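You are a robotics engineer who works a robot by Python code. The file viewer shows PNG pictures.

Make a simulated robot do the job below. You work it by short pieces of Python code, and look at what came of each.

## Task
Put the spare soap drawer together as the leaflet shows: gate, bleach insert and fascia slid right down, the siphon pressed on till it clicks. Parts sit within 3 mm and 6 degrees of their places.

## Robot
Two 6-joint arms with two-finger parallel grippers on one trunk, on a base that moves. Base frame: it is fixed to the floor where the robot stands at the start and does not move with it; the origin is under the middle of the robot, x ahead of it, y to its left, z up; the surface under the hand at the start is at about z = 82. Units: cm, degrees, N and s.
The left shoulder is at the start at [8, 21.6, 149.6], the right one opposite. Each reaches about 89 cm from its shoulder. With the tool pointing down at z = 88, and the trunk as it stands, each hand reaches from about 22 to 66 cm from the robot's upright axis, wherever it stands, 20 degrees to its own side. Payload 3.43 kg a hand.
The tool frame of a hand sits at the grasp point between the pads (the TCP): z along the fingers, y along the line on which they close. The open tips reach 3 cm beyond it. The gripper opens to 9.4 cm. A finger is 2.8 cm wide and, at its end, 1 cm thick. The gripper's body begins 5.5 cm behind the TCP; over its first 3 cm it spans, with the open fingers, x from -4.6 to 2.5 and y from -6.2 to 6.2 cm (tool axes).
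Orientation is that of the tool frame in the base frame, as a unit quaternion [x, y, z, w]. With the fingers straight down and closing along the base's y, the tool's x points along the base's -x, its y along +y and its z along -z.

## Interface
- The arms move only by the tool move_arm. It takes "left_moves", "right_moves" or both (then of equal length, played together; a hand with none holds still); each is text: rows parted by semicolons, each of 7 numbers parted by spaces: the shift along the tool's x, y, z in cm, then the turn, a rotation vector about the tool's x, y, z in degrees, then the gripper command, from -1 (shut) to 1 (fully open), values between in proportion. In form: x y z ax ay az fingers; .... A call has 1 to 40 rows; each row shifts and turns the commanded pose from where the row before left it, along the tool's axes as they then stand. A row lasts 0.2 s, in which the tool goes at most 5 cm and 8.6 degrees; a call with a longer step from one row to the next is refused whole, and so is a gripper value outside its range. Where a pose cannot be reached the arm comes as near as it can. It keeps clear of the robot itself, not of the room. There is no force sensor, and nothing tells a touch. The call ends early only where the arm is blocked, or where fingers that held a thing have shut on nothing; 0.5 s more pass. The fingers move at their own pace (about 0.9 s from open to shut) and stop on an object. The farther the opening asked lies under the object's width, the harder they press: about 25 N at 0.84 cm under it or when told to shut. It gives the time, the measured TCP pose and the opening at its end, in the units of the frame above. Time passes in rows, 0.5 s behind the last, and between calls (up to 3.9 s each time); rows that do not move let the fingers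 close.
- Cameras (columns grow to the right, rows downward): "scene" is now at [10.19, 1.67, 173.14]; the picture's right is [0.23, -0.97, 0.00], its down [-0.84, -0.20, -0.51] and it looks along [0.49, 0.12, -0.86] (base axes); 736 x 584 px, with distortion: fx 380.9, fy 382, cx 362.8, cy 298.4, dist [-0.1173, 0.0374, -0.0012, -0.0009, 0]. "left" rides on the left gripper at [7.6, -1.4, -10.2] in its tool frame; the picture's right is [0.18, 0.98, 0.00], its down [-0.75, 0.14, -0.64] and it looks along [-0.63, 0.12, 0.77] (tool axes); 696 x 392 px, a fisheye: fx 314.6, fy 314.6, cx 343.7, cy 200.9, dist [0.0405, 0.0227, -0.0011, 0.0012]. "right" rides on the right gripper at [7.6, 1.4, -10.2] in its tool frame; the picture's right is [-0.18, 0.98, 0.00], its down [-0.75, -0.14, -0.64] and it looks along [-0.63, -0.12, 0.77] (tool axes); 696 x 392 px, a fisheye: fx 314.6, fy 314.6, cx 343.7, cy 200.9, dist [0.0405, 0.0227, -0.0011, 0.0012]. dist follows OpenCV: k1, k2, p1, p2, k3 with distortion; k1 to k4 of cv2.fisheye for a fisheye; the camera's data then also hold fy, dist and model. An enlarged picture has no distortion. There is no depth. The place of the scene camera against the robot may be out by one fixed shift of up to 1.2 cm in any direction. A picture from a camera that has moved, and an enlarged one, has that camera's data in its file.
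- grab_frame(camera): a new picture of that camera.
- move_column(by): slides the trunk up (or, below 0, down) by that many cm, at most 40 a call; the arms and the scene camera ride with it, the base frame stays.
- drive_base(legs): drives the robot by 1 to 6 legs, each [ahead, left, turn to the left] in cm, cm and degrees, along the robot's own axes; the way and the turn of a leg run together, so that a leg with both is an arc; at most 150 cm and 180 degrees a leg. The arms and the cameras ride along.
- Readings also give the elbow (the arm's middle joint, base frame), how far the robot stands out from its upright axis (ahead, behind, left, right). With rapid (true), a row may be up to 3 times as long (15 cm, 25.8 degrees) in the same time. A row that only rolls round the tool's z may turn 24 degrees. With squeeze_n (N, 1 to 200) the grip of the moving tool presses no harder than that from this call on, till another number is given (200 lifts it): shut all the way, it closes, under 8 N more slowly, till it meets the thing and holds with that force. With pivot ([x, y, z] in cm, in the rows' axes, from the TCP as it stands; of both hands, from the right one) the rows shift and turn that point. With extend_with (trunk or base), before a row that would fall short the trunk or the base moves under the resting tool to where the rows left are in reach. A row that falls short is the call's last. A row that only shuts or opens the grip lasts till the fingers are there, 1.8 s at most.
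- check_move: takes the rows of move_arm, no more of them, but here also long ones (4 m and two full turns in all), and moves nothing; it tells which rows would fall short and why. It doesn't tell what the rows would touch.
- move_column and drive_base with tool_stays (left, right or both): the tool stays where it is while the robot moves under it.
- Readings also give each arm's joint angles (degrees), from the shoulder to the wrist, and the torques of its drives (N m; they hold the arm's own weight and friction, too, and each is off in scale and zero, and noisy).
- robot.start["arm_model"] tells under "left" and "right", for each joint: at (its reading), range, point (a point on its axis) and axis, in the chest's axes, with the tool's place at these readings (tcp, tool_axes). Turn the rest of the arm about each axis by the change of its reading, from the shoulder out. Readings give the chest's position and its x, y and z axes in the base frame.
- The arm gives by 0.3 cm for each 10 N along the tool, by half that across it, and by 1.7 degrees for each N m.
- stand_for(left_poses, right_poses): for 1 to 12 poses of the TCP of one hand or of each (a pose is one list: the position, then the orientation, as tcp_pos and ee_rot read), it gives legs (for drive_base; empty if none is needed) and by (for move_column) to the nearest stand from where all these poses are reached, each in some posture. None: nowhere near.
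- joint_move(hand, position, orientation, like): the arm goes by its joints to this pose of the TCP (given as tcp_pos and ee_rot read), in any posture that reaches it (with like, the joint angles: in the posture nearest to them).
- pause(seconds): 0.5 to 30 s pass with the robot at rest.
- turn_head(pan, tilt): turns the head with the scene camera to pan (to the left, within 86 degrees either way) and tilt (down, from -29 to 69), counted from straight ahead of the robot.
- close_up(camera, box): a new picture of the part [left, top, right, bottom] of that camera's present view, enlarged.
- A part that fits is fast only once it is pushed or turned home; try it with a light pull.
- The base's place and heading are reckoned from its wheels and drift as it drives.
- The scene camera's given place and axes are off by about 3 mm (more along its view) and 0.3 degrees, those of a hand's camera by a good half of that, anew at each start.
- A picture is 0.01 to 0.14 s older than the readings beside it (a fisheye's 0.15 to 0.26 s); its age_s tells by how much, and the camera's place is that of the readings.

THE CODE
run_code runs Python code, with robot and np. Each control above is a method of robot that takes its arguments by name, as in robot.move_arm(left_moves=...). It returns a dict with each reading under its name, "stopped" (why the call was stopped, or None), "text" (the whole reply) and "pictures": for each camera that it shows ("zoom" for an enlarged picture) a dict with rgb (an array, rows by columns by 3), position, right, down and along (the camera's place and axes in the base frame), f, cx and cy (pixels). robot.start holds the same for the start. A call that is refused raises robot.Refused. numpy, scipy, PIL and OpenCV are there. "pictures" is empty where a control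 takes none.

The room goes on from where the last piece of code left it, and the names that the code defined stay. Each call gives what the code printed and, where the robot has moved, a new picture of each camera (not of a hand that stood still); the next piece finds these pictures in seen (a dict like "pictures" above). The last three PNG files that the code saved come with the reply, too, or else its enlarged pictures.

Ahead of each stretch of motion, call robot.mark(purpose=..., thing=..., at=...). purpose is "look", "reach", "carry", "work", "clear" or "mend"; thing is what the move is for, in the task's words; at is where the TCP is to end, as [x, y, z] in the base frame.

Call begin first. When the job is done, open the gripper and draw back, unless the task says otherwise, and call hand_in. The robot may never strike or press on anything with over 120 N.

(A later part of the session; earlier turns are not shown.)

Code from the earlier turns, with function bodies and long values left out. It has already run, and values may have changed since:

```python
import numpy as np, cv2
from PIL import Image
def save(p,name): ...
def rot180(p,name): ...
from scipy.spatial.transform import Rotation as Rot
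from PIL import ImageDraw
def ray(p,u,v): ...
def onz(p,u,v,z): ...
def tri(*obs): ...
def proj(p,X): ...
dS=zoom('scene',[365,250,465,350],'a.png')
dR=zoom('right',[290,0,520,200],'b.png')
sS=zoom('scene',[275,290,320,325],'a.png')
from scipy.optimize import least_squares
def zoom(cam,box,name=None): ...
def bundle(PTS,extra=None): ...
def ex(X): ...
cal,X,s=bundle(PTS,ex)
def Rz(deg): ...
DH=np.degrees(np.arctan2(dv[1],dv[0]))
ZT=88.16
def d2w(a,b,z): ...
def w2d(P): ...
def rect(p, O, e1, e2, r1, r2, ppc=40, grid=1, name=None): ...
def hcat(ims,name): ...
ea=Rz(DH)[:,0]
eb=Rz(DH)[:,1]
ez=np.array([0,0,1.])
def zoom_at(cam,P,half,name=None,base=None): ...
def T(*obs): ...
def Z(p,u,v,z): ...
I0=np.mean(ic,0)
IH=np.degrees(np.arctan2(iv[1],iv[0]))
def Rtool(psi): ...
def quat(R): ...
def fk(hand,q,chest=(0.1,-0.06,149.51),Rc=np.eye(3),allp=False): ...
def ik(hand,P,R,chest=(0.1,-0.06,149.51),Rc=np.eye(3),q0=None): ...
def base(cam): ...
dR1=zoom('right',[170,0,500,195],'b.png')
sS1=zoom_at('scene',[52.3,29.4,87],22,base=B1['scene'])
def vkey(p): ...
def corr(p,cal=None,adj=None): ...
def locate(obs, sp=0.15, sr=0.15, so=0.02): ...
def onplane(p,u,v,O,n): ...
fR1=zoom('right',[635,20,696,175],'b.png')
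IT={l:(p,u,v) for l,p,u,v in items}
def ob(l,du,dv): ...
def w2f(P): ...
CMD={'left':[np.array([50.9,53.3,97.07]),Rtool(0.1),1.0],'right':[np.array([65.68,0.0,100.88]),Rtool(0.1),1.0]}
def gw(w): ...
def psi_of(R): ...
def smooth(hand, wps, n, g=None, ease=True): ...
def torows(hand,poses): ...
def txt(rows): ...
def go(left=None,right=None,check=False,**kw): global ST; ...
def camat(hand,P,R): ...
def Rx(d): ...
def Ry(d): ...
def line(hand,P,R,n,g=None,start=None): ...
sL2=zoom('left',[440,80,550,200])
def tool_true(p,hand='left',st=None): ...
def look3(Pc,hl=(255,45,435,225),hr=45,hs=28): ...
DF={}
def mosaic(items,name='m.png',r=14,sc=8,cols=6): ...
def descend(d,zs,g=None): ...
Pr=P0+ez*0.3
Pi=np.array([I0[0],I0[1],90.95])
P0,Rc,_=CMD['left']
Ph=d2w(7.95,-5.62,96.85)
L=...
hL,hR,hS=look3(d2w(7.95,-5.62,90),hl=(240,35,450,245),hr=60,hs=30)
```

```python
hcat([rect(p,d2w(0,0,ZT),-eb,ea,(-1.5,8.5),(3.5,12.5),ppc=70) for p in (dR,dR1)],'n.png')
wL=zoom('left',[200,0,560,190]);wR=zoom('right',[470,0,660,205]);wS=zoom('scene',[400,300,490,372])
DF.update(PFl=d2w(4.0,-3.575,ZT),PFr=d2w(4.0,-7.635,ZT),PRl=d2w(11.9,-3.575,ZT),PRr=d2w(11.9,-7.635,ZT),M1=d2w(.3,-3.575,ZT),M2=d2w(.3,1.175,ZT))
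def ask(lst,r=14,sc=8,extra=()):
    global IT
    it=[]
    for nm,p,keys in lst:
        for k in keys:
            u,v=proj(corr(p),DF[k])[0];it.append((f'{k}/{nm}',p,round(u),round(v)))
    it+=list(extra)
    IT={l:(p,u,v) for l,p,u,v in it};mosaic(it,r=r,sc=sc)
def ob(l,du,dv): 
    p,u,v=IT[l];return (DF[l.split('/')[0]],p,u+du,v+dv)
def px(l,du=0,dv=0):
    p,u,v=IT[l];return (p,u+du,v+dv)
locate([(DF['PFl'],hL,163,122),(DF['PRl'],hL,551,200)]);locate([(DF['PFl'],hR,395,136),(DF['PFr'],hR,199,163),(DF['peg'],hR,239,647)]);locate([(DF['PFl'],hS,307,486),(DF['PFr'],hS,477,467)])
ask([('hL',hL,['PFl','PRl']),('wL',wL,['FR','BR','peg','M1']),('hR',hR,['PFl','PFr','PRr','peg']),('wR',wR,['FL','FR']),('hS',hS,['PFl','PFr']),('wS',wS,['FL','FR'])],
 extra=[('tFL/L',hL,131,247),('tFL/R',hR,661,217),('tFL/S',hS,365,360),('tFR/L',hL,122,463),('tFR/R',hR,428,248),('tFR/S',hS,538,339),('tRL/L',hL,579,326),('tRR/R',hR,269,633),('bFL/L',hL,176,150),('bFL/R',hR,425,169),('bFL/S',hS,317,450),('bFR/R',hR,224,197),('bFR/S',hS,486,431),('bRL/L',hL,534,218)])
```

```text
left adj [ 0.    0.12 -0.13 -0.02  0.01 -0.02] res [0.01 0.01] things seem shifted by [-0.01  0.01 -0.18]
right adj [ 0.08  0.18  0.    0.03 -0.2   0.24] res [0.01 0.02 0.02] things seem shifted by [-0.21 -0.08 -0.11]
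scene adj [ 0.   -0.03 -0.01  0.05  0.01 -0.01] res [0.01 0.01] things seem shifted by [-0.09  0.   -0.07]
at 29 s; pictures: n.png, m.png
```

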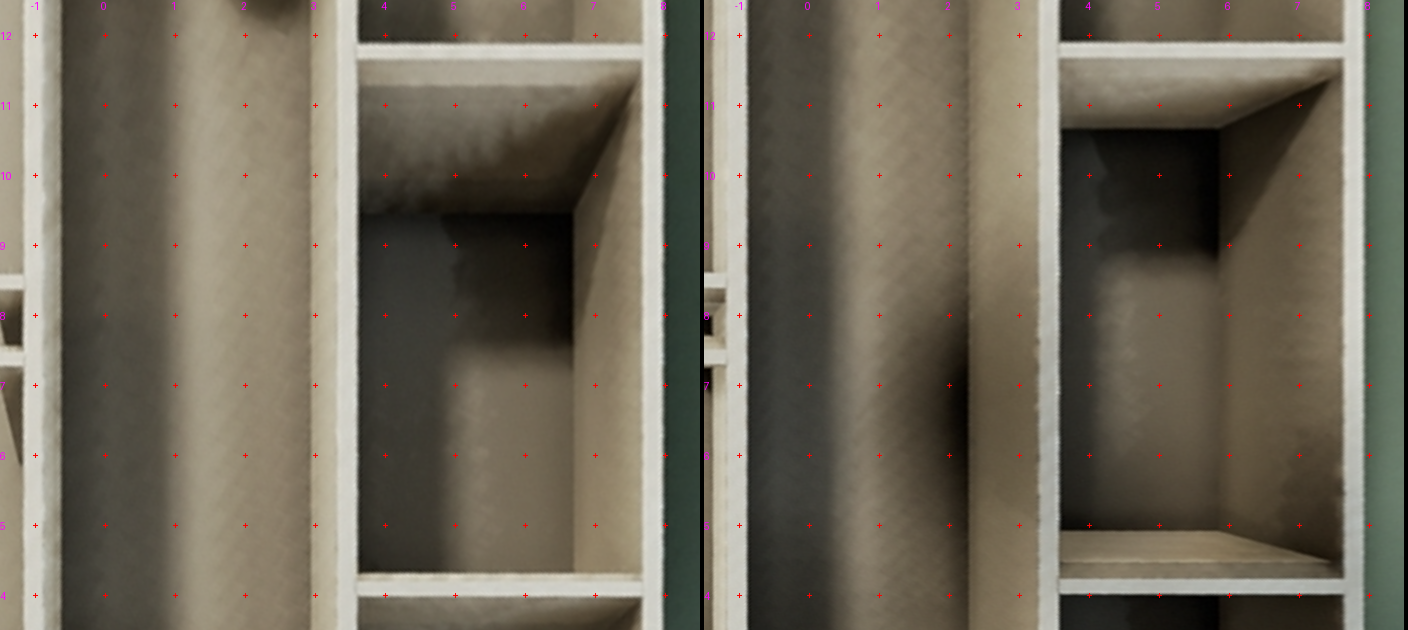

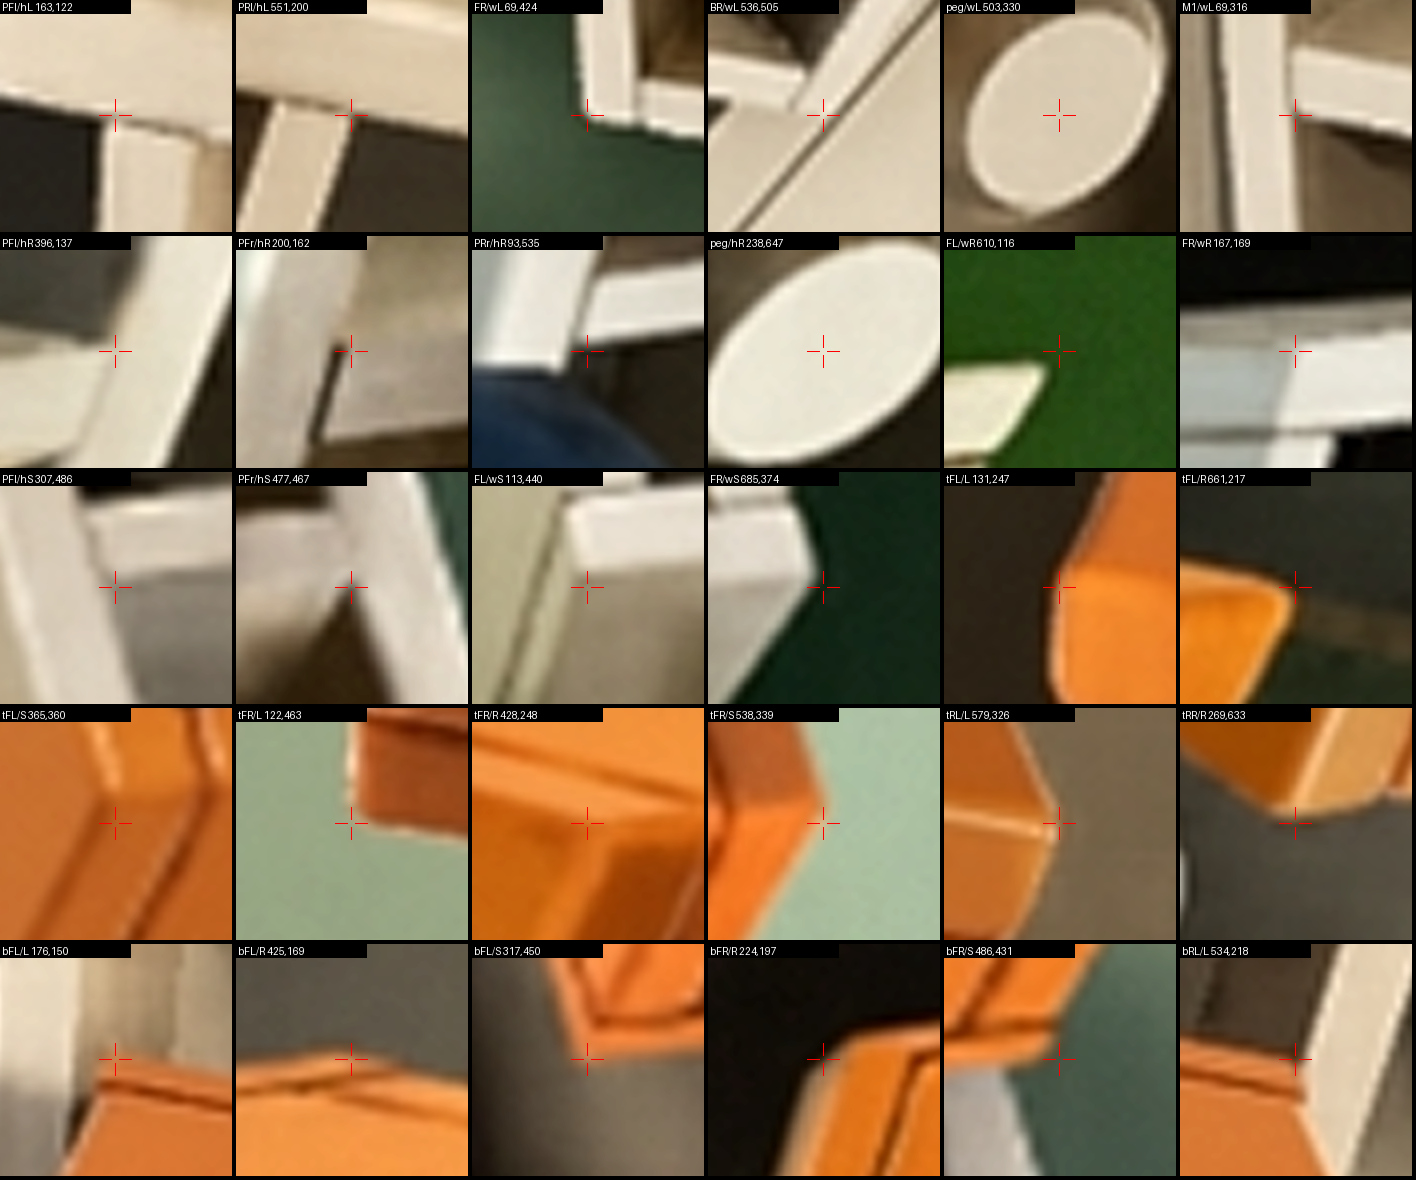

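```python
DF.update(PFl=d2w(4.0,-3.59,ZT),PFr=d2w(4.0,-7.645,ZT),PRl=d2w(11.9,-3.59,ZT),PRr=d2w(11.9,-7.645,ZT),M1=d2w(.3,-3.59,ZT))
locate([ob('PFl/hL',-1.5,.3),ob('PRl/hL',.3,-.2),ob('FR/wL',-.3,.3),ob('peg/wL',.5,-.3),ob('M1/wL',-.6,0)])
locate([ob('PFl/hR',-.5,-.7),ob('PFr/hR',-1,-.7),ob('PRr/hR',-1.5,-.3),ob('peg/hR',.9,.3),ob('FL/wR',-1.3,1.7),ob('FR/wR',-.3,-1.5)])
locate([ob('PFl/hS',0,-.6),ob('PFr/hS',.2,-.3),ob('FL/wS',-1,-1.7),ob('FR/wS',-.7,-1.2)])
C={}
for nm,o in dict(tFL=[px('tFL/L',0,-2.5),px('tFL/R',.7,0),px('tFL/S',-.5,-3)],tFR=[px('tFR/L',0,.3),px('tFR/R',1,0),px('tFR/S',.5,-3)],bFL=[px('bFL/L',-.5,-1.5),px('bFL/R',-.5,-1),px('bFL/S',-1.5,0)],bFR=[px('bFR/R',2,-2.5),px('bFR/S',-1.5,-.5)]).items():
    x,r=T(*o);C[nm]=x;print(nm,w2d(x),r)
print('tRL',w2d(Z(*px('tRL/L',.5,1),C['tFL'][2])),'tRR',w2d(Z(*px('tRR/R',-1.5,0),C['tFR'][2])),'bRL',w2d(Z(*px('bRL/L',.5,-.5),C['bFL'][2])))
P,R=tool_true(hL);print(w2d(P),psi_of(R)-DH,w2d(CMD['left'][0]))
def fitbody(model,obs,P0):
    def f(x):
        Rb=Rz(DH)@Rot.from_rotvec(np.radians(x[3:])).as_matrix();r=[]
        for k,(p,u,v) in obs:
            o,d=ray(corr(p),u,v);e=d2w(*x[:3])+Rb@np.array(model[k])-o;r+=list(e-d*(e@d))
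        return np.array(r)
    s=least_squares(f,np.r_[P0,0,0,0]);print('body',s.x,'res',np.linalg.norm(s.fun.reshape(-1,3),axis=1));return s.x
MI={t+f+s:(a,b,z) for t,z in (('t',5.0),('b',.25)) for f,a in (('F',-3.47),('R',3.47)) for s,b in (('L',1.96),('R',-1.96))}
xb=fitbody(MI,[('tFL',px('tFL/L',0,-2.5)),('tFL',px('tFL/R',.7,0)),('tFL',px('tFL/S',-.5,-3)),('tFR',px('tFR/L',0,.3)),('tFR',px('tFR/R',1,0)),('tFR',px('tFR/S',.5,-3)),('bFL',px('bFL/L',-.5,-1.5)),('bFL',px('bFL/R',-.5,-1)),('bFL',px('bFL/S',-1.5,0)),('bFR',px('bFR/R',2,-2.5)),('bFR',px('bFR/S',-1.5,-.5)),('tRL',px('tRL/L',.5,1)),('tRR',px('tRR/R',-1.5,0)),('bRL',px('bRL/L',.5,-.5)),('tRL',(hR,454,603)),('bRR',(hR,125,532))],[7.95,-5.62,89])
```

```text
left adj [ 0.02  0.09 -0.06 -0.03 -0.03  0.03] res [0.   0.01 0.01 0.01 0.  ] things seem shifted by [-0.03  0.03 -0.11]
right adj [ 0.1   0.25  0.05  0.13 -0.15  0.14] res [0.02 0.   0.01 0.03 0.02 0.04] things seem shifted by [-0.21 -0.11 -0.11]
scene adj [ 0.03 -0.01  0.    0.03  0.   -0.09] res [0.01 0.01 0.01 0.02] things seem shifted by [-0.08  0.03 -0.04]
tFL [ 4.42 -3.69 93.84] [0.01, 0.01, 0.01]
tFR [ 4.43 -7.62 93.86] [0.01, 0.02, 0.02]
bFL [ 4.41 -3.68 89.19] [0.02, 0.01, 0.02]
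bFR [ 4.42 -7.66 89.18] [0.01, 0.01]
tRL [11.38 -3.71 93.84] tRR [11.37 -7.59 93.86] bRL [11.39 -3.67 89.19]
[ 7.85 -5.68 96.96] -89.73335309260845 [ 7.95 -5.62 96.85]
body [ 7.9  -5.65 88.88 -0.01 -0.1   0.14] res [0.02 0.02 0.03 0.01 0.03 0.02 0.02 0.07 0.01 0.01 0.06 0.   0.02 0.04 0.04 0.02]
at 29 s; pictures: none, as the robot has not moved
```

```python
L=descend(0.05*ea+0.035*eb,[0.3,0.7,1.2,1.8,2.7,3.7,4.7,5.4,5.85,6.05])
robot.mark(purpose='work',thing='bleach insert',at=list(map(float,L[-1][0])))
go(L)
hL,hR,hS=look3(d2w(7.95,-5.62,88),hl=(240,35,450,245),hr=60,hs=30)
```

```text
left cmd [61.84 -5.66 90.8 ] -69.69 err [-0.19 -0.09  0.06] rot err [ 0.03 -0.16  0.31] grip 0.48 q [-36.1, 37.2, 0.0, 53.3, -0.1, -90.4, -33.4] tau [1.07, 18.58, 0.05, 5.45, 0.07, -0.58, 0.1]
stopped None chest [8.01, 5.99, 141.56] t 31.0
at 31 s; pictures: scene, left, a.png, b.png, c.png
```

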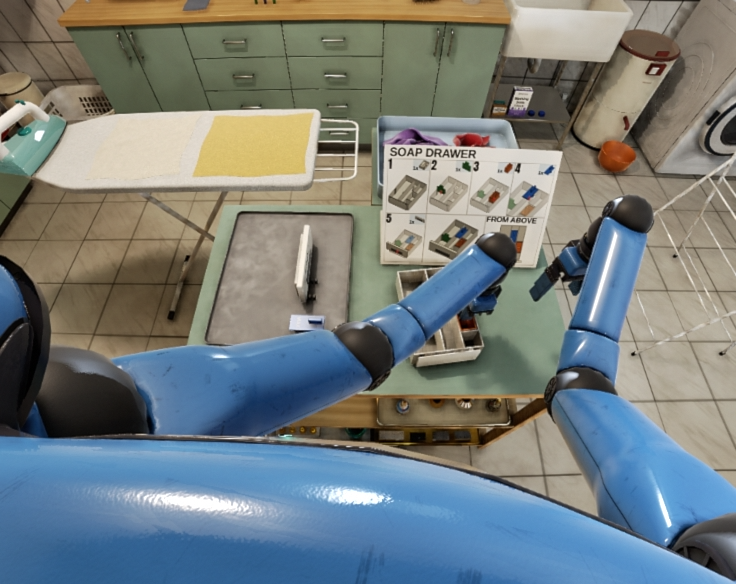

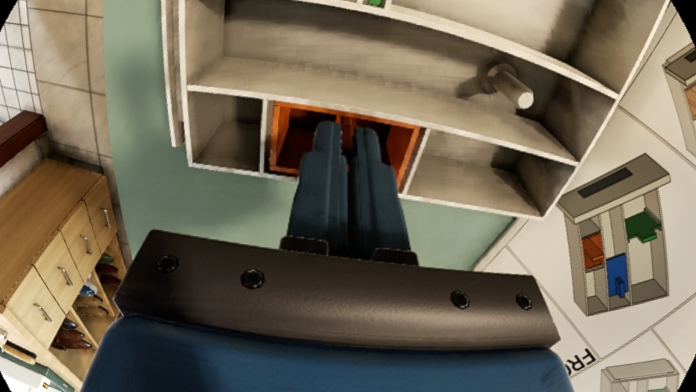

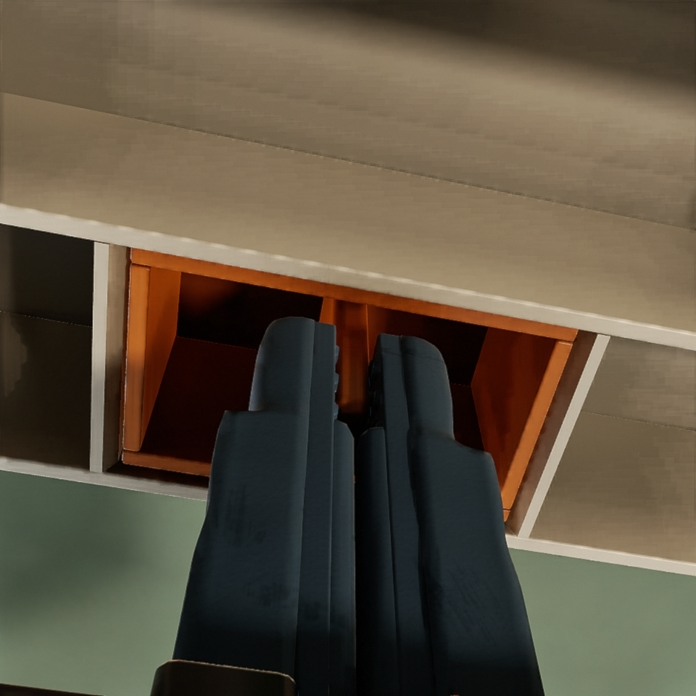

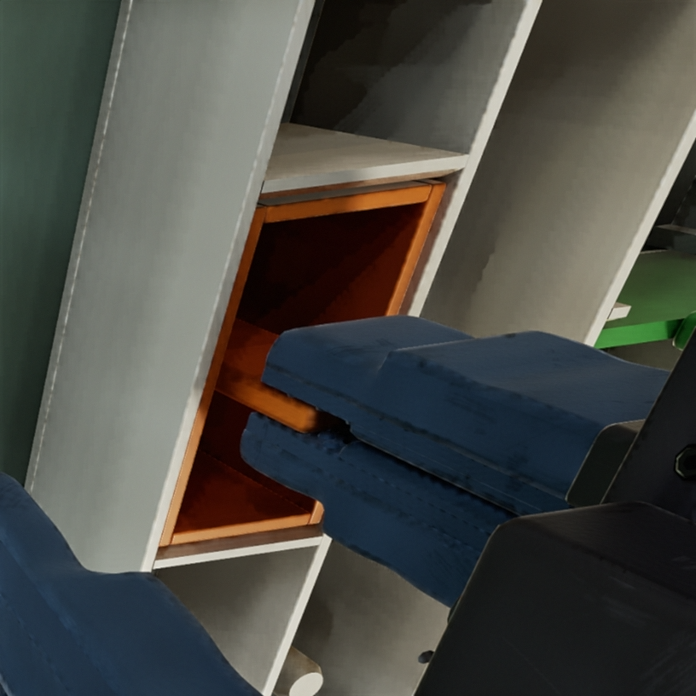

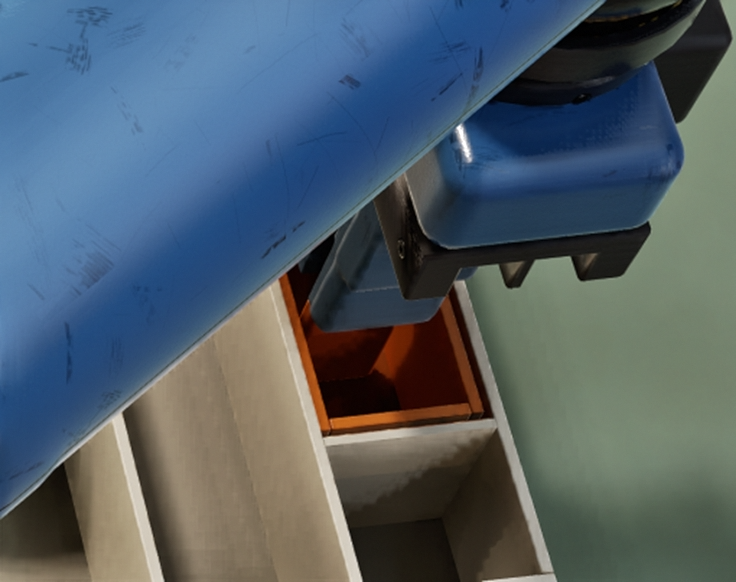

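```python
locate([(DF['PFl'],hL,94,241),(DF['PRl'],hL,610,337),(DF['PFr'],hL,89.5,471),(DF['PRr'],hL,529,538)])
locate([(DF['PFl'],hR,469,154),(DF['PFr'],hR,264,181),(DF['PRr'],hR,153,569),(DF['PRl'],hR,319,545)])
for o in ([(hL,122,463.3),(hR,255,208),(hS,484,416)],[(hL,131,244.5),(hR,447,182)]):
    x,r=T(*o);print(w2d(x),r)
# siphon
sv=X['s_nr']-X['s_nl'];SHd=np.degrees(np.arctan2(sv[1],sv[0]));print('siphon heading',SHd,np.linalg.norm(sv),np.linalg.norm(X['s_fr']-X['s_nr']))
s1=Rz(SHd)[:,0];s2=Rz(SHd)[:,1]
Sb=(X['s_nr']+X['s_fr'])/2;Sb[2]=0
hcat([rect(p,Sb+ez*z,-s2,s1,(-3,3),(-9,1),ppc=45) for p,z in ((sL2,86.93),(sL2,88.78),(sS1,88.78),(sL2,82.97),(sS1,82.97))],'a.png')
hcat([rect(p,Sb,s1,ez,(-9,1),(82,90),ppc=60) for p in (sS,)]+[rect(fR1,Sb-2*s1,s2,ez,(-4,4),(81,90),ppc=60)],'b.png')
```

```text
left adj [ 0.05  0.06 -0.06  0.04  0.03 -0.04] res [0.02 0.02 0.01 0.01] things seem shifted by [-0.04 -0.03 -0.08]
right adj [ 0.07  0.2   0.04 -0.03 -0.09  0.14] res [0.01 0.02 0.01 0.01] things seem shifted by [-0.22 -0.11 -0.11]
[ 4.46 -7.52 87.89] [0.07, 0.06, 0.11]
[ 4.49 -3.61 87.93] [0.0, 0.0]
siphon heading -78.66227003913865 7.966610376865486 3.8105049755977807
at 31 s; pictures: a.png, b.png
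```

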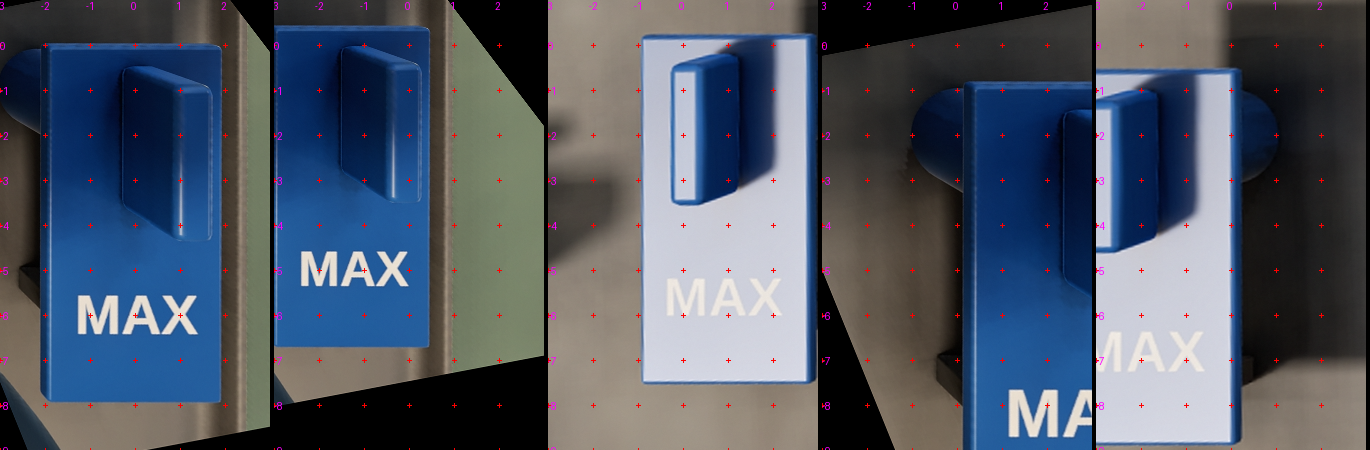

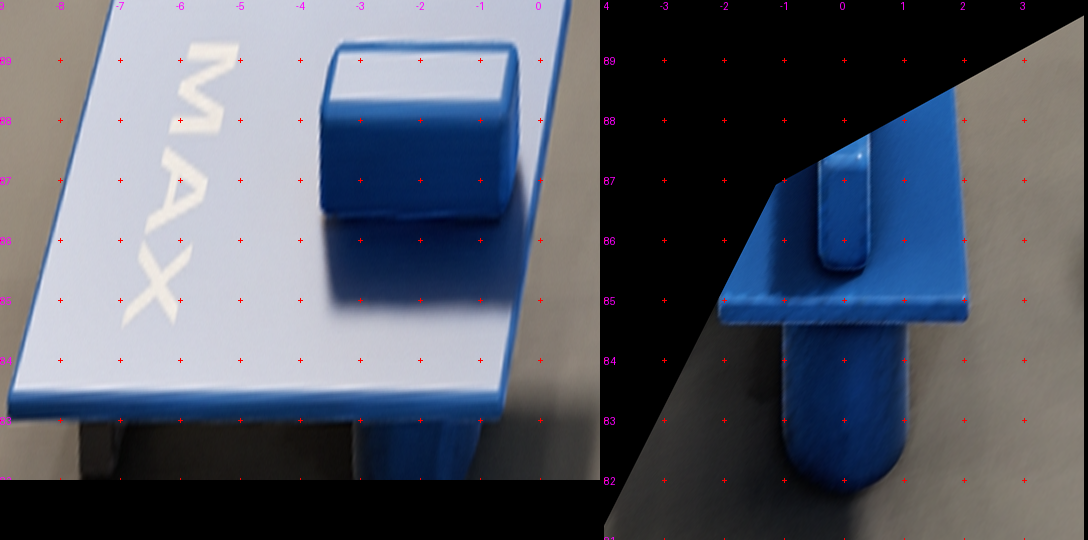

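```python
colL=zoom('left',[470,50,545,120])
P0,Rc,_=CMD['left']
robot.mark(purpose='clear',thing='bleach insert',at=list(map(float,P0+ez*3)))
go([(P0,Rc,gw(2.8))])
Ps=Sb-2.0*s1+ez*89.95+np.array([0.05,0.0,0])
L=smooth('left',[(P0+ez*2.7,DH-90,2),(P0+np.array([-1.2,4.5,4.2]),DH-91,4),(Ps+np.array([1.1,-4,4.4]),SHd+1,11),(Ps+ez*2.6,SHd,13.5),(Ps,SHd,16)],17)
go(L,check=True)
robot.mark(purpose='reach',thing='siphon',at=list(map(float,Ps)))
go(L)
sL4=zoom('left',[240,0,450,230],'a.png')
dS5=zoom('scene',[385,265,485,370],'b.png')
hcat([rect(colL,d2w(16.91,-1.21,0),ea,ez,(-2.5,2.5),(81,88),ppc=70),rect(dS,d2w(16.91,-1.21,0),-eb,ez,(-2.5,2.5),(81,88),ppc=70)],'c.png')
for k in ('s_nr','s_fr','s_nl'): print(k,proj(corr(sL4),X[k]))
```

```text
left cmd [61.84 -5.66 90.8 ] -69.69 err [-0.09 -0.07 -0.01] rot err [ 0.   0.  -0.1] grip 2.78 q [-36.1, 37.2, 0.0, 52.8, 0.0, -90.1, -33.8] tau [0.1, 20.61, -0.57, 7.02, -0.03, -0.01, 0.17]
stopped None chest [8.03, 5.98, 141.56] t 32.0
left 17 max step 4.41 1.24
every row is in reach
left cmd [52.71 27.47 89.95] -78.66 err [ 0.1  -0.05 -0.12] rot err [0.16 0.02 0.11] grip 2.78 q [-0.5, 2.6, 0.0, 102.8, -0.2, -105.5, -78.3] tau [0.22, 9.76, -0.25, 7.18, -0.03, 0.06, 0.09]
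stopped None chest [8.04, 5.99, 141.56] t 35.7
s_nr [[222.23 550.9 ]]
s_fr [[411.81 578.69]]
s_nl [[274.53  75.13]]
at 36 s; pictures: scene, left, a.png, b.png, c.png
```

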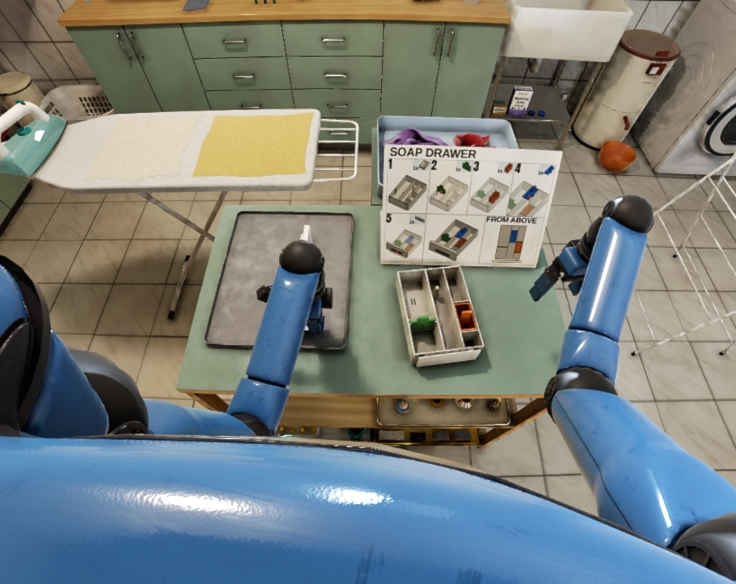

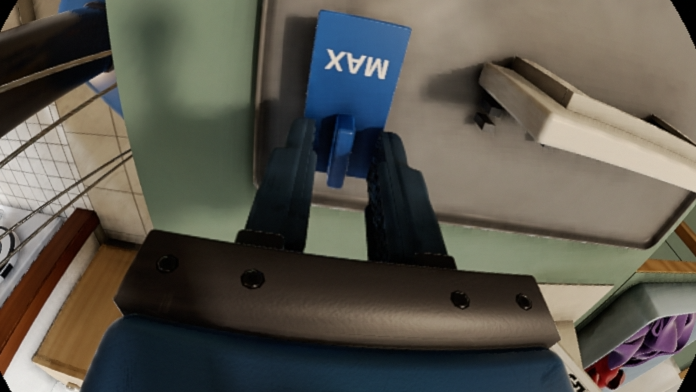

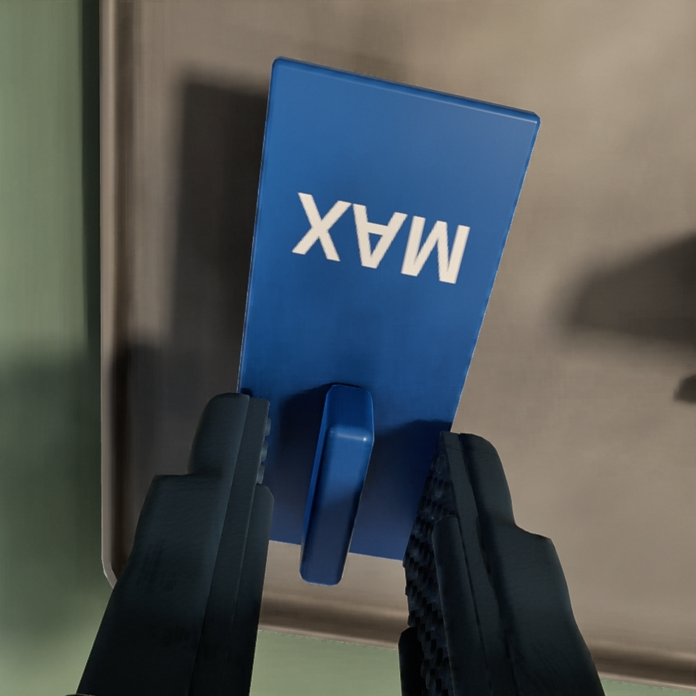

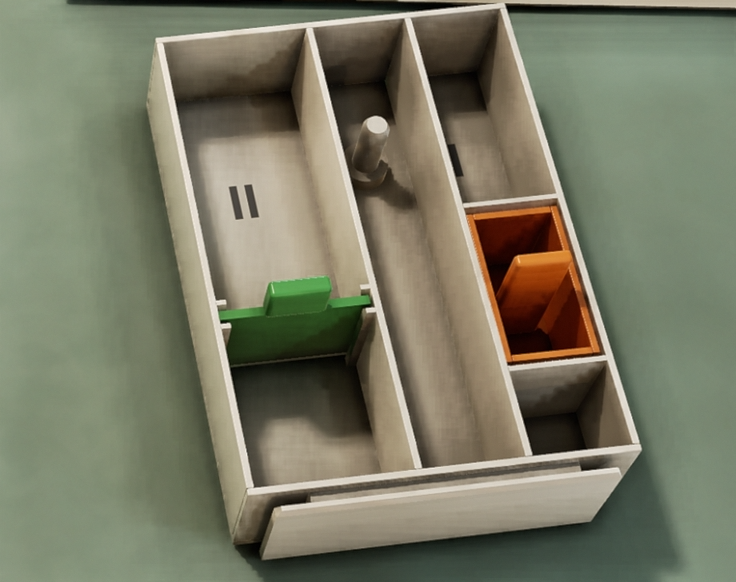

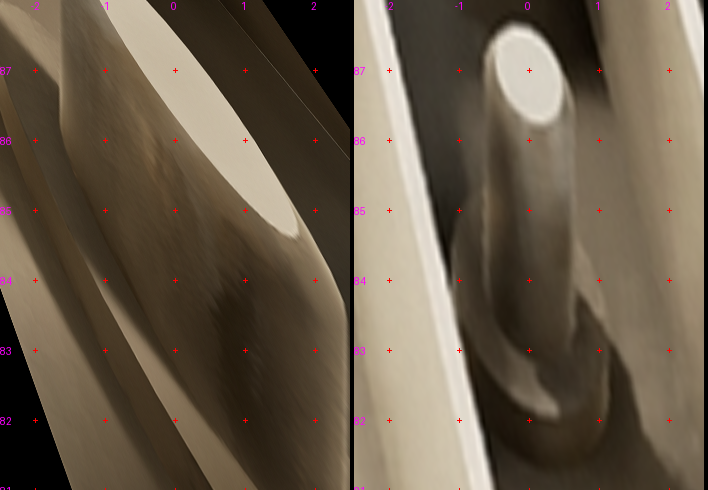

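```python
P0,Rc,_=CMD['left']
go([(P0,Rc,-1)],squeeze_n=200)
sL5=zoom('left',[240,0,450,230],'a.png')
Ph=d2w(16.91,-1.21,89.95+(87.6-82.95))+0.05*ea+0.0*eb
L=smooth('left',[(P0+ez*2.2,SHd,2),(P0+np.array([3.5,-3.5,5.3]),SHd+14,5),(P0+np.array([8.5,-10.5,7.6]),SHd+50,10.3),(Ph+np.array([-0.9,2.0,2.8]),DH-4,17),(Ph+ez*1.7,DH,19.2),(Ph,DH,21.5)],23)
go(L,check=True)
for p,r,g in L: print(w2d(p),round(psi_of(r)-DH),w2d(p+6*r[:,0]))
```

```text
left cmd [52.71 27.47 89.95] -78.66 err [ 0.01 -0.04  0.05] rot err [0.16 0.02 0.11] grip 0.71 q [-0.5, 2.5, 0.0, 103.0, -0.2, -105.6, -78.3] tau [0.24, 10.2, -0.33, 6.54, 0.02, 0.0, 0.12]
stopped None chest [8.04, 5.99, 141.56] t 36.7
left 23 max step 2.57 8.08
every row is in reach
[10.93 28.65 90.4 ] -99 [11.87 34.58 90.4 ]
[10.93 28.65 91.29] -99 [11.87 34.58 91.29]
[10.95 28.61 92.38] -99 [11.88 34.54 92.38]
[11.51 27.48 93.54] -96 [12.09 33.45 93.54]
[12.41 25.56 94.62] -90 [12.38 31.56 94.62]
[13.12 23.81 95.39] -84 [12.47 29.78 95.39]
[13.64 22.32 96.02] -78 [12.35 28.18 96.02]
[14.09 20.83 96.61] -71 [12.12 26.49 96.61]
[14.5  19.3  97.09] -64 [11.83 24.67 97.09]
[14.88 17.69 97.42] -56 [11.55 22.68 97.42]
[15.24 15.95 97.55] -49 [11.33 20.5  97.55]
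[15.58 13.92 97.55] -42 [11.13 17.94 97.55]
[15.89 11.53 97.54] -34 [10.92 14.9  97.54]
[16.16  8.97 97.52] -26 [10.77 11.61 97.52]
[16.39  6.42 97.5 ] -18 [10.69  8.32 97.5 ]
[16.58  4.07 97.47] -12 [10.7   5.28 97.47]
[16.73  2.08 97.43] -6 [10.77  2.76 97.43]
[16.84  0.6  97.36] -3 [10.85  0.95 97.36]
[16.93 -0.68 96.89] -1 [10.93 -0.58 96.89]
[16.96 -1.21 96.25] 0 [10.96 -1.21 96.25]
[16.96 -1.21 95.57] 0 [10.96 -1.21 95.57]
[16.96 -1.21 94.94] 0 [10.96 -1.21 94.94]
[16.96 -1.21 94.6 ] 0 [10.96 -1.21 94.6 ]
at 37 s; pictures: scene, left, a.png
```

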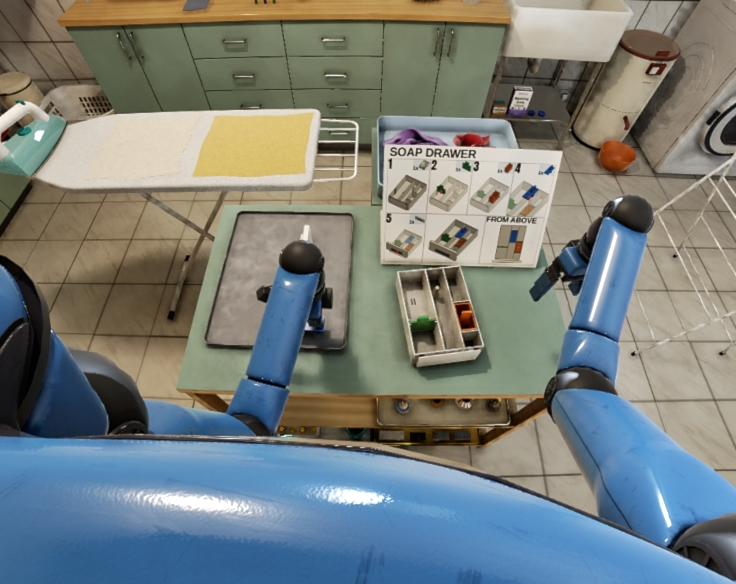

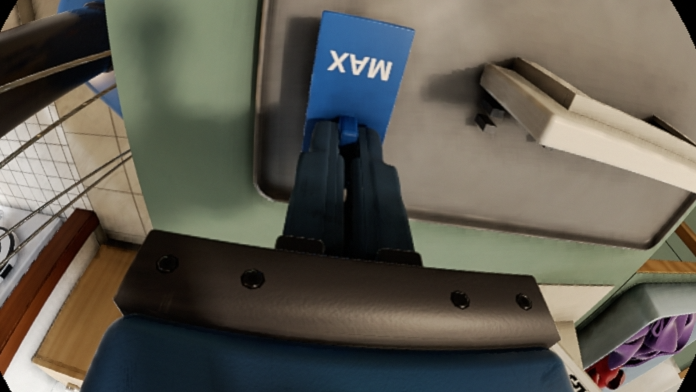

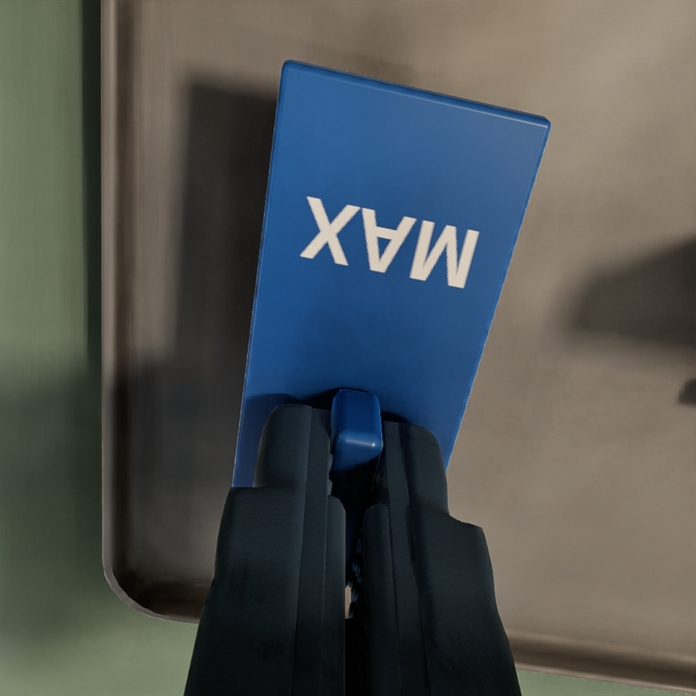

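```python
robot.mark(purpose='carry',thing='siphon',at=list(map(float,d2w(16.91,-1.21,90.6))))
go(L)
hL,hR,hS=look3(d2w(15.5,-1.21,89.5),hl=(240,0,450,230),hr=40,hs=30)
```

```text
left cmd [68.73  1.55 94.6 ] 20.31 err [-0.04 -0.05 -0.14] rot err [-0.13  0.09  0.09] grip 0.7 q [-26.3, 41.9, 0.0, 51.2, 0.2, -93.2, 46.6] tau [-0.02, 21.88, -0.58, 6.6, 0.08, -0.15, 0.08]
stopped None chest [8.05, 5.99, 141.56] t 41.8
at 42 s; pictures: scene, left, a.png, b.png, c.png
```

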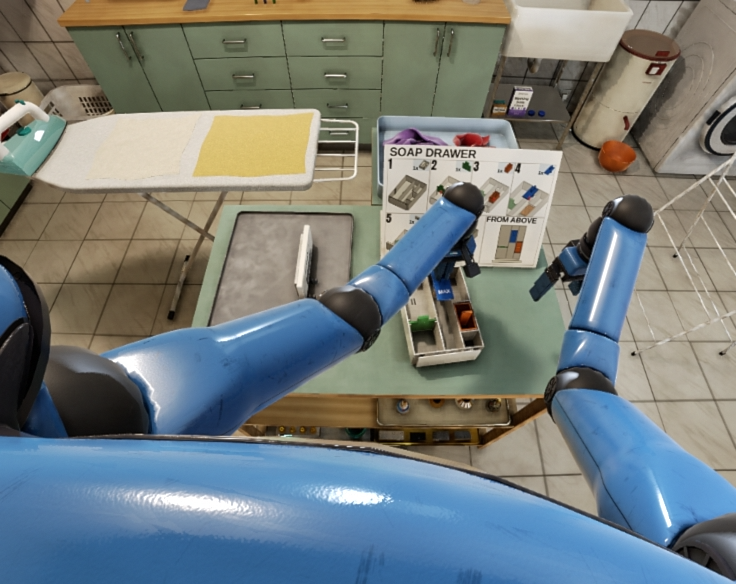

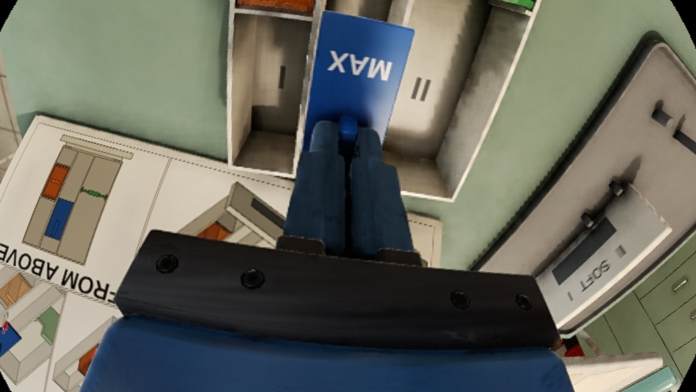

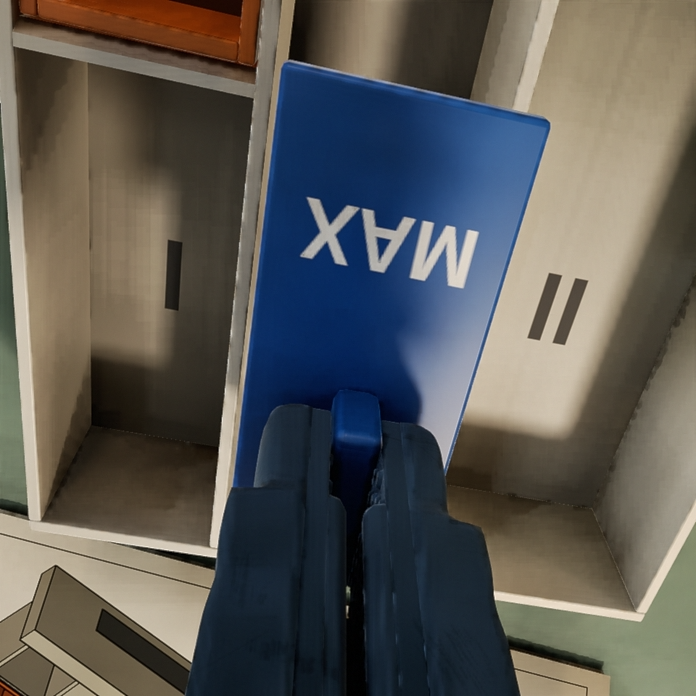

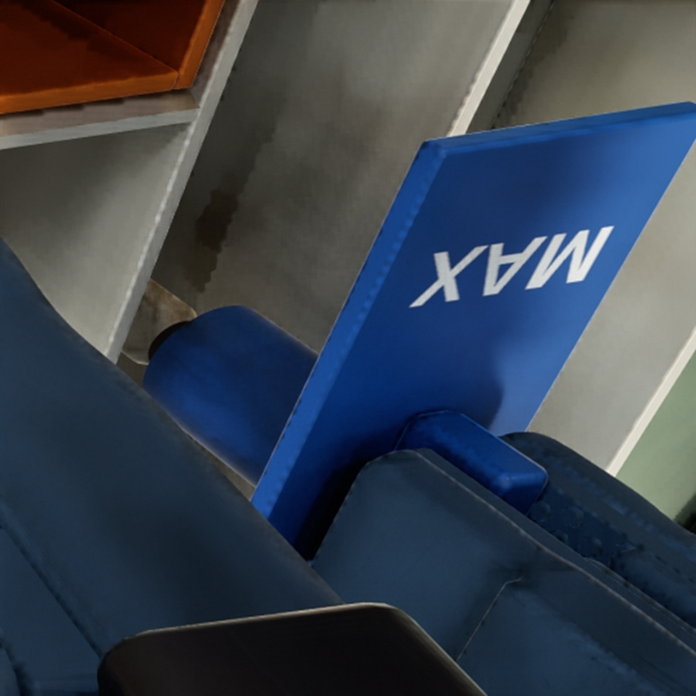

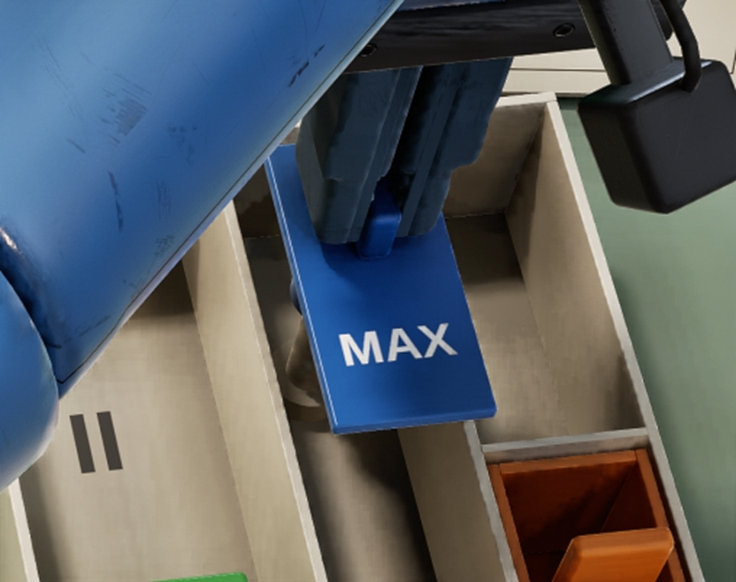

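```python
wR=zoom('right',[470,0,660,205]);wS=zoom('scene',[400,300,490,372])
locate([(DF['PRl'],hL,252.5,98),(DF['PRr'],hL,14,46),(DF['BL'],hL,641,622),(DF['BR'],hL,30,531)])
locate([(DF['PRl'],hR,191,122),(DF['FL'],wR,608.7,117.7),(DF['FR'],wR,166.7,167.5)])
locate([(DF['PRl'],hS,482,446),(DF['PRr'],hS,645,427),(DF['BR'],hS,554,92)])
ask([('hL',hL,['PRl','PRr','BL','BR']),('hR',hR,['PRl']),('wR',wR,['FL','FR','PRr','PFl']),('hS',hS,['PRl','PRr','BR']),('wS',wS,['FL','FR'])],
 extra=[('X/L',hL,307,197),('X/R',hR,433,252),('X/S',hS,457,353),('M/L',hL,479,231),('M/R',hR,613,226),('M/S',hS,346,366),('cL/L',hL,550,123),('cL/S',hS,332,429),('cR/L',hL,282,64),('cR/R',hR,443,146),('cR/S',hS,497,411),('bL/S',hS,262,148),('bR/R',hR,250,500)])
```

```text
left adj [ 0.28 -0.04  0.1   0.05  0.1   0.1 ] res [0.02 0.02 0.01 0.03] things seem shifted by [ 0.15 -0.28  0.11]
right adj [ 0.1   0.2   0.09  0.03 -0.03  0.11] res [0.02 0.01 0.02] things seem shifted by [-0.2  -0.17 -0.09]
scene adj [ 0.01 -0.05  0.01  0.05  0.03  0.06] res [0.02 0.02 0.01] things seem shifted by [-0.09  0.03 -0.05]
at 42 s; pictures: m.png
```

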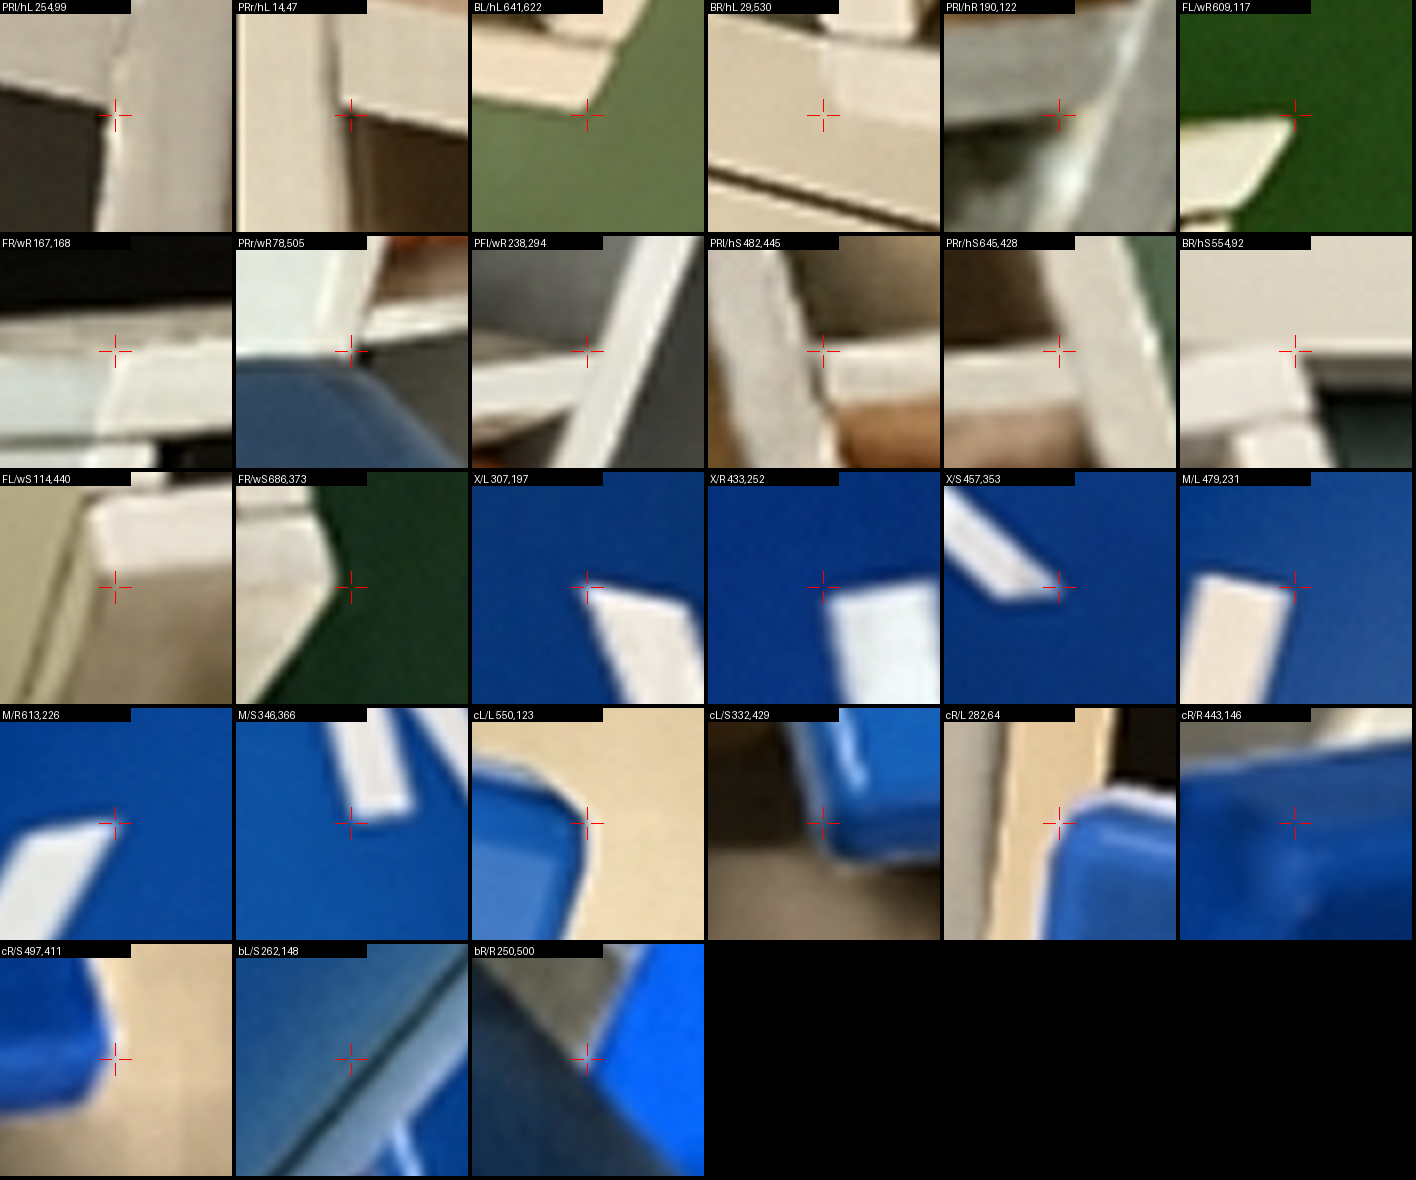

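```python
locate([ob('PRl/hL',-1,-.8),ob('PRr/hL',-1,-1),ob('BL/hL',0,-.3),ob('BR/hL',1.3,-.5)])
locate([ob('PRl/hR',3.5,-1.7),ob('FL/wR',.3,.1),ob('FR/wR',.7,-.2),ob('PRr/wR',.7,-.8),ob('PFl/wR',1.3,-.2)])
locate([ob('PRl/hS',-1.2,-.5),ob('PRr/hS',-.3,-1.4),ob('BR/hS',0,0),ob('FL/wS',-1.5,-1.3),ob('FR/wS',-1.5,-.8)])
xX=T(px('X/L',-.7,-.5),px('X/R',0,1.2),px('X/S',.8,1));xM=T(px('M/L',0,.6),px('M/R',.5,-.7),px('M/S',.7,-.2))
print(w2d(xX[0]),xX[1],w2d(xM[0]),xM[1])
# same letters on the tray
for u,v in ((310,575),(141,548)): print(Rz(SHd).T@(Z(sL2,u,v,86.94)-(Sb-2*s1)))
zp=(xX[0][2]+xM[0][2])/2
def circ(c,r): return np.array([np.array(c)+r*np.array([np.cos(t),np.sin(t),0]) for t in np.linspace(0,2*np.pi,48)])
def overlay(p,curves,name=None):
    im=Image.fromarray(p['rgb']);d=ImageDraw.Draw(im);q=corr(p)
    for c,col in curves: d.line([tuple(x) for x in proj(q,np.array(c))],fill=col)
    if name: im.save(name)
    return im
cv=[(circ(d2w(16.91,-1.21,zp-3.98),1.05),(255,0,0)),(circ(d2w(16.91,-1.21,zp-1.5),1.05),(255,0,0)),(circ(X['peg'],.45),(255,255,0))]
hcat([overlay(hR,cv),overlay(hS,cv)],'a.png')
hcat([rect(p,d2w(16.91,-1.21,zp),-eb,ea,(-3,3),(-7,3),ppc=70) for p in (hL,hR,hS)],'b.png')
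```

```text
left adj [ 0.3  -0.04  0.08 -0.    0.04  0.06] res [0.01 0.01 0.01 0.02] things seem shifted by [ 0.15 -0.28  0.09]
right adj [ 0.05  0.2   0.06 -0.01 -0.04  0.14] res [0.02 0.01 0.01 0.01 0.01] things seem shifted by [-0.22 -0.11 -0.11]
scene adj [ 0.03 -0.   -0.04  0.05  0.01  0.  ] res [0.   0.01 0.01 0.01 0.01] things seem shifted by [-0.06  0.04 -0.08]
[12.47 -2.44 91.65] [0.0, 0.0, 0.0] [12.47  0.2  91.65] [0.0, 0.0, 0.0]
[-4.41 -1.39 86.94]
[-4.42  1.27 86.94]
at 42 s; pictures: a.png, b.png
```

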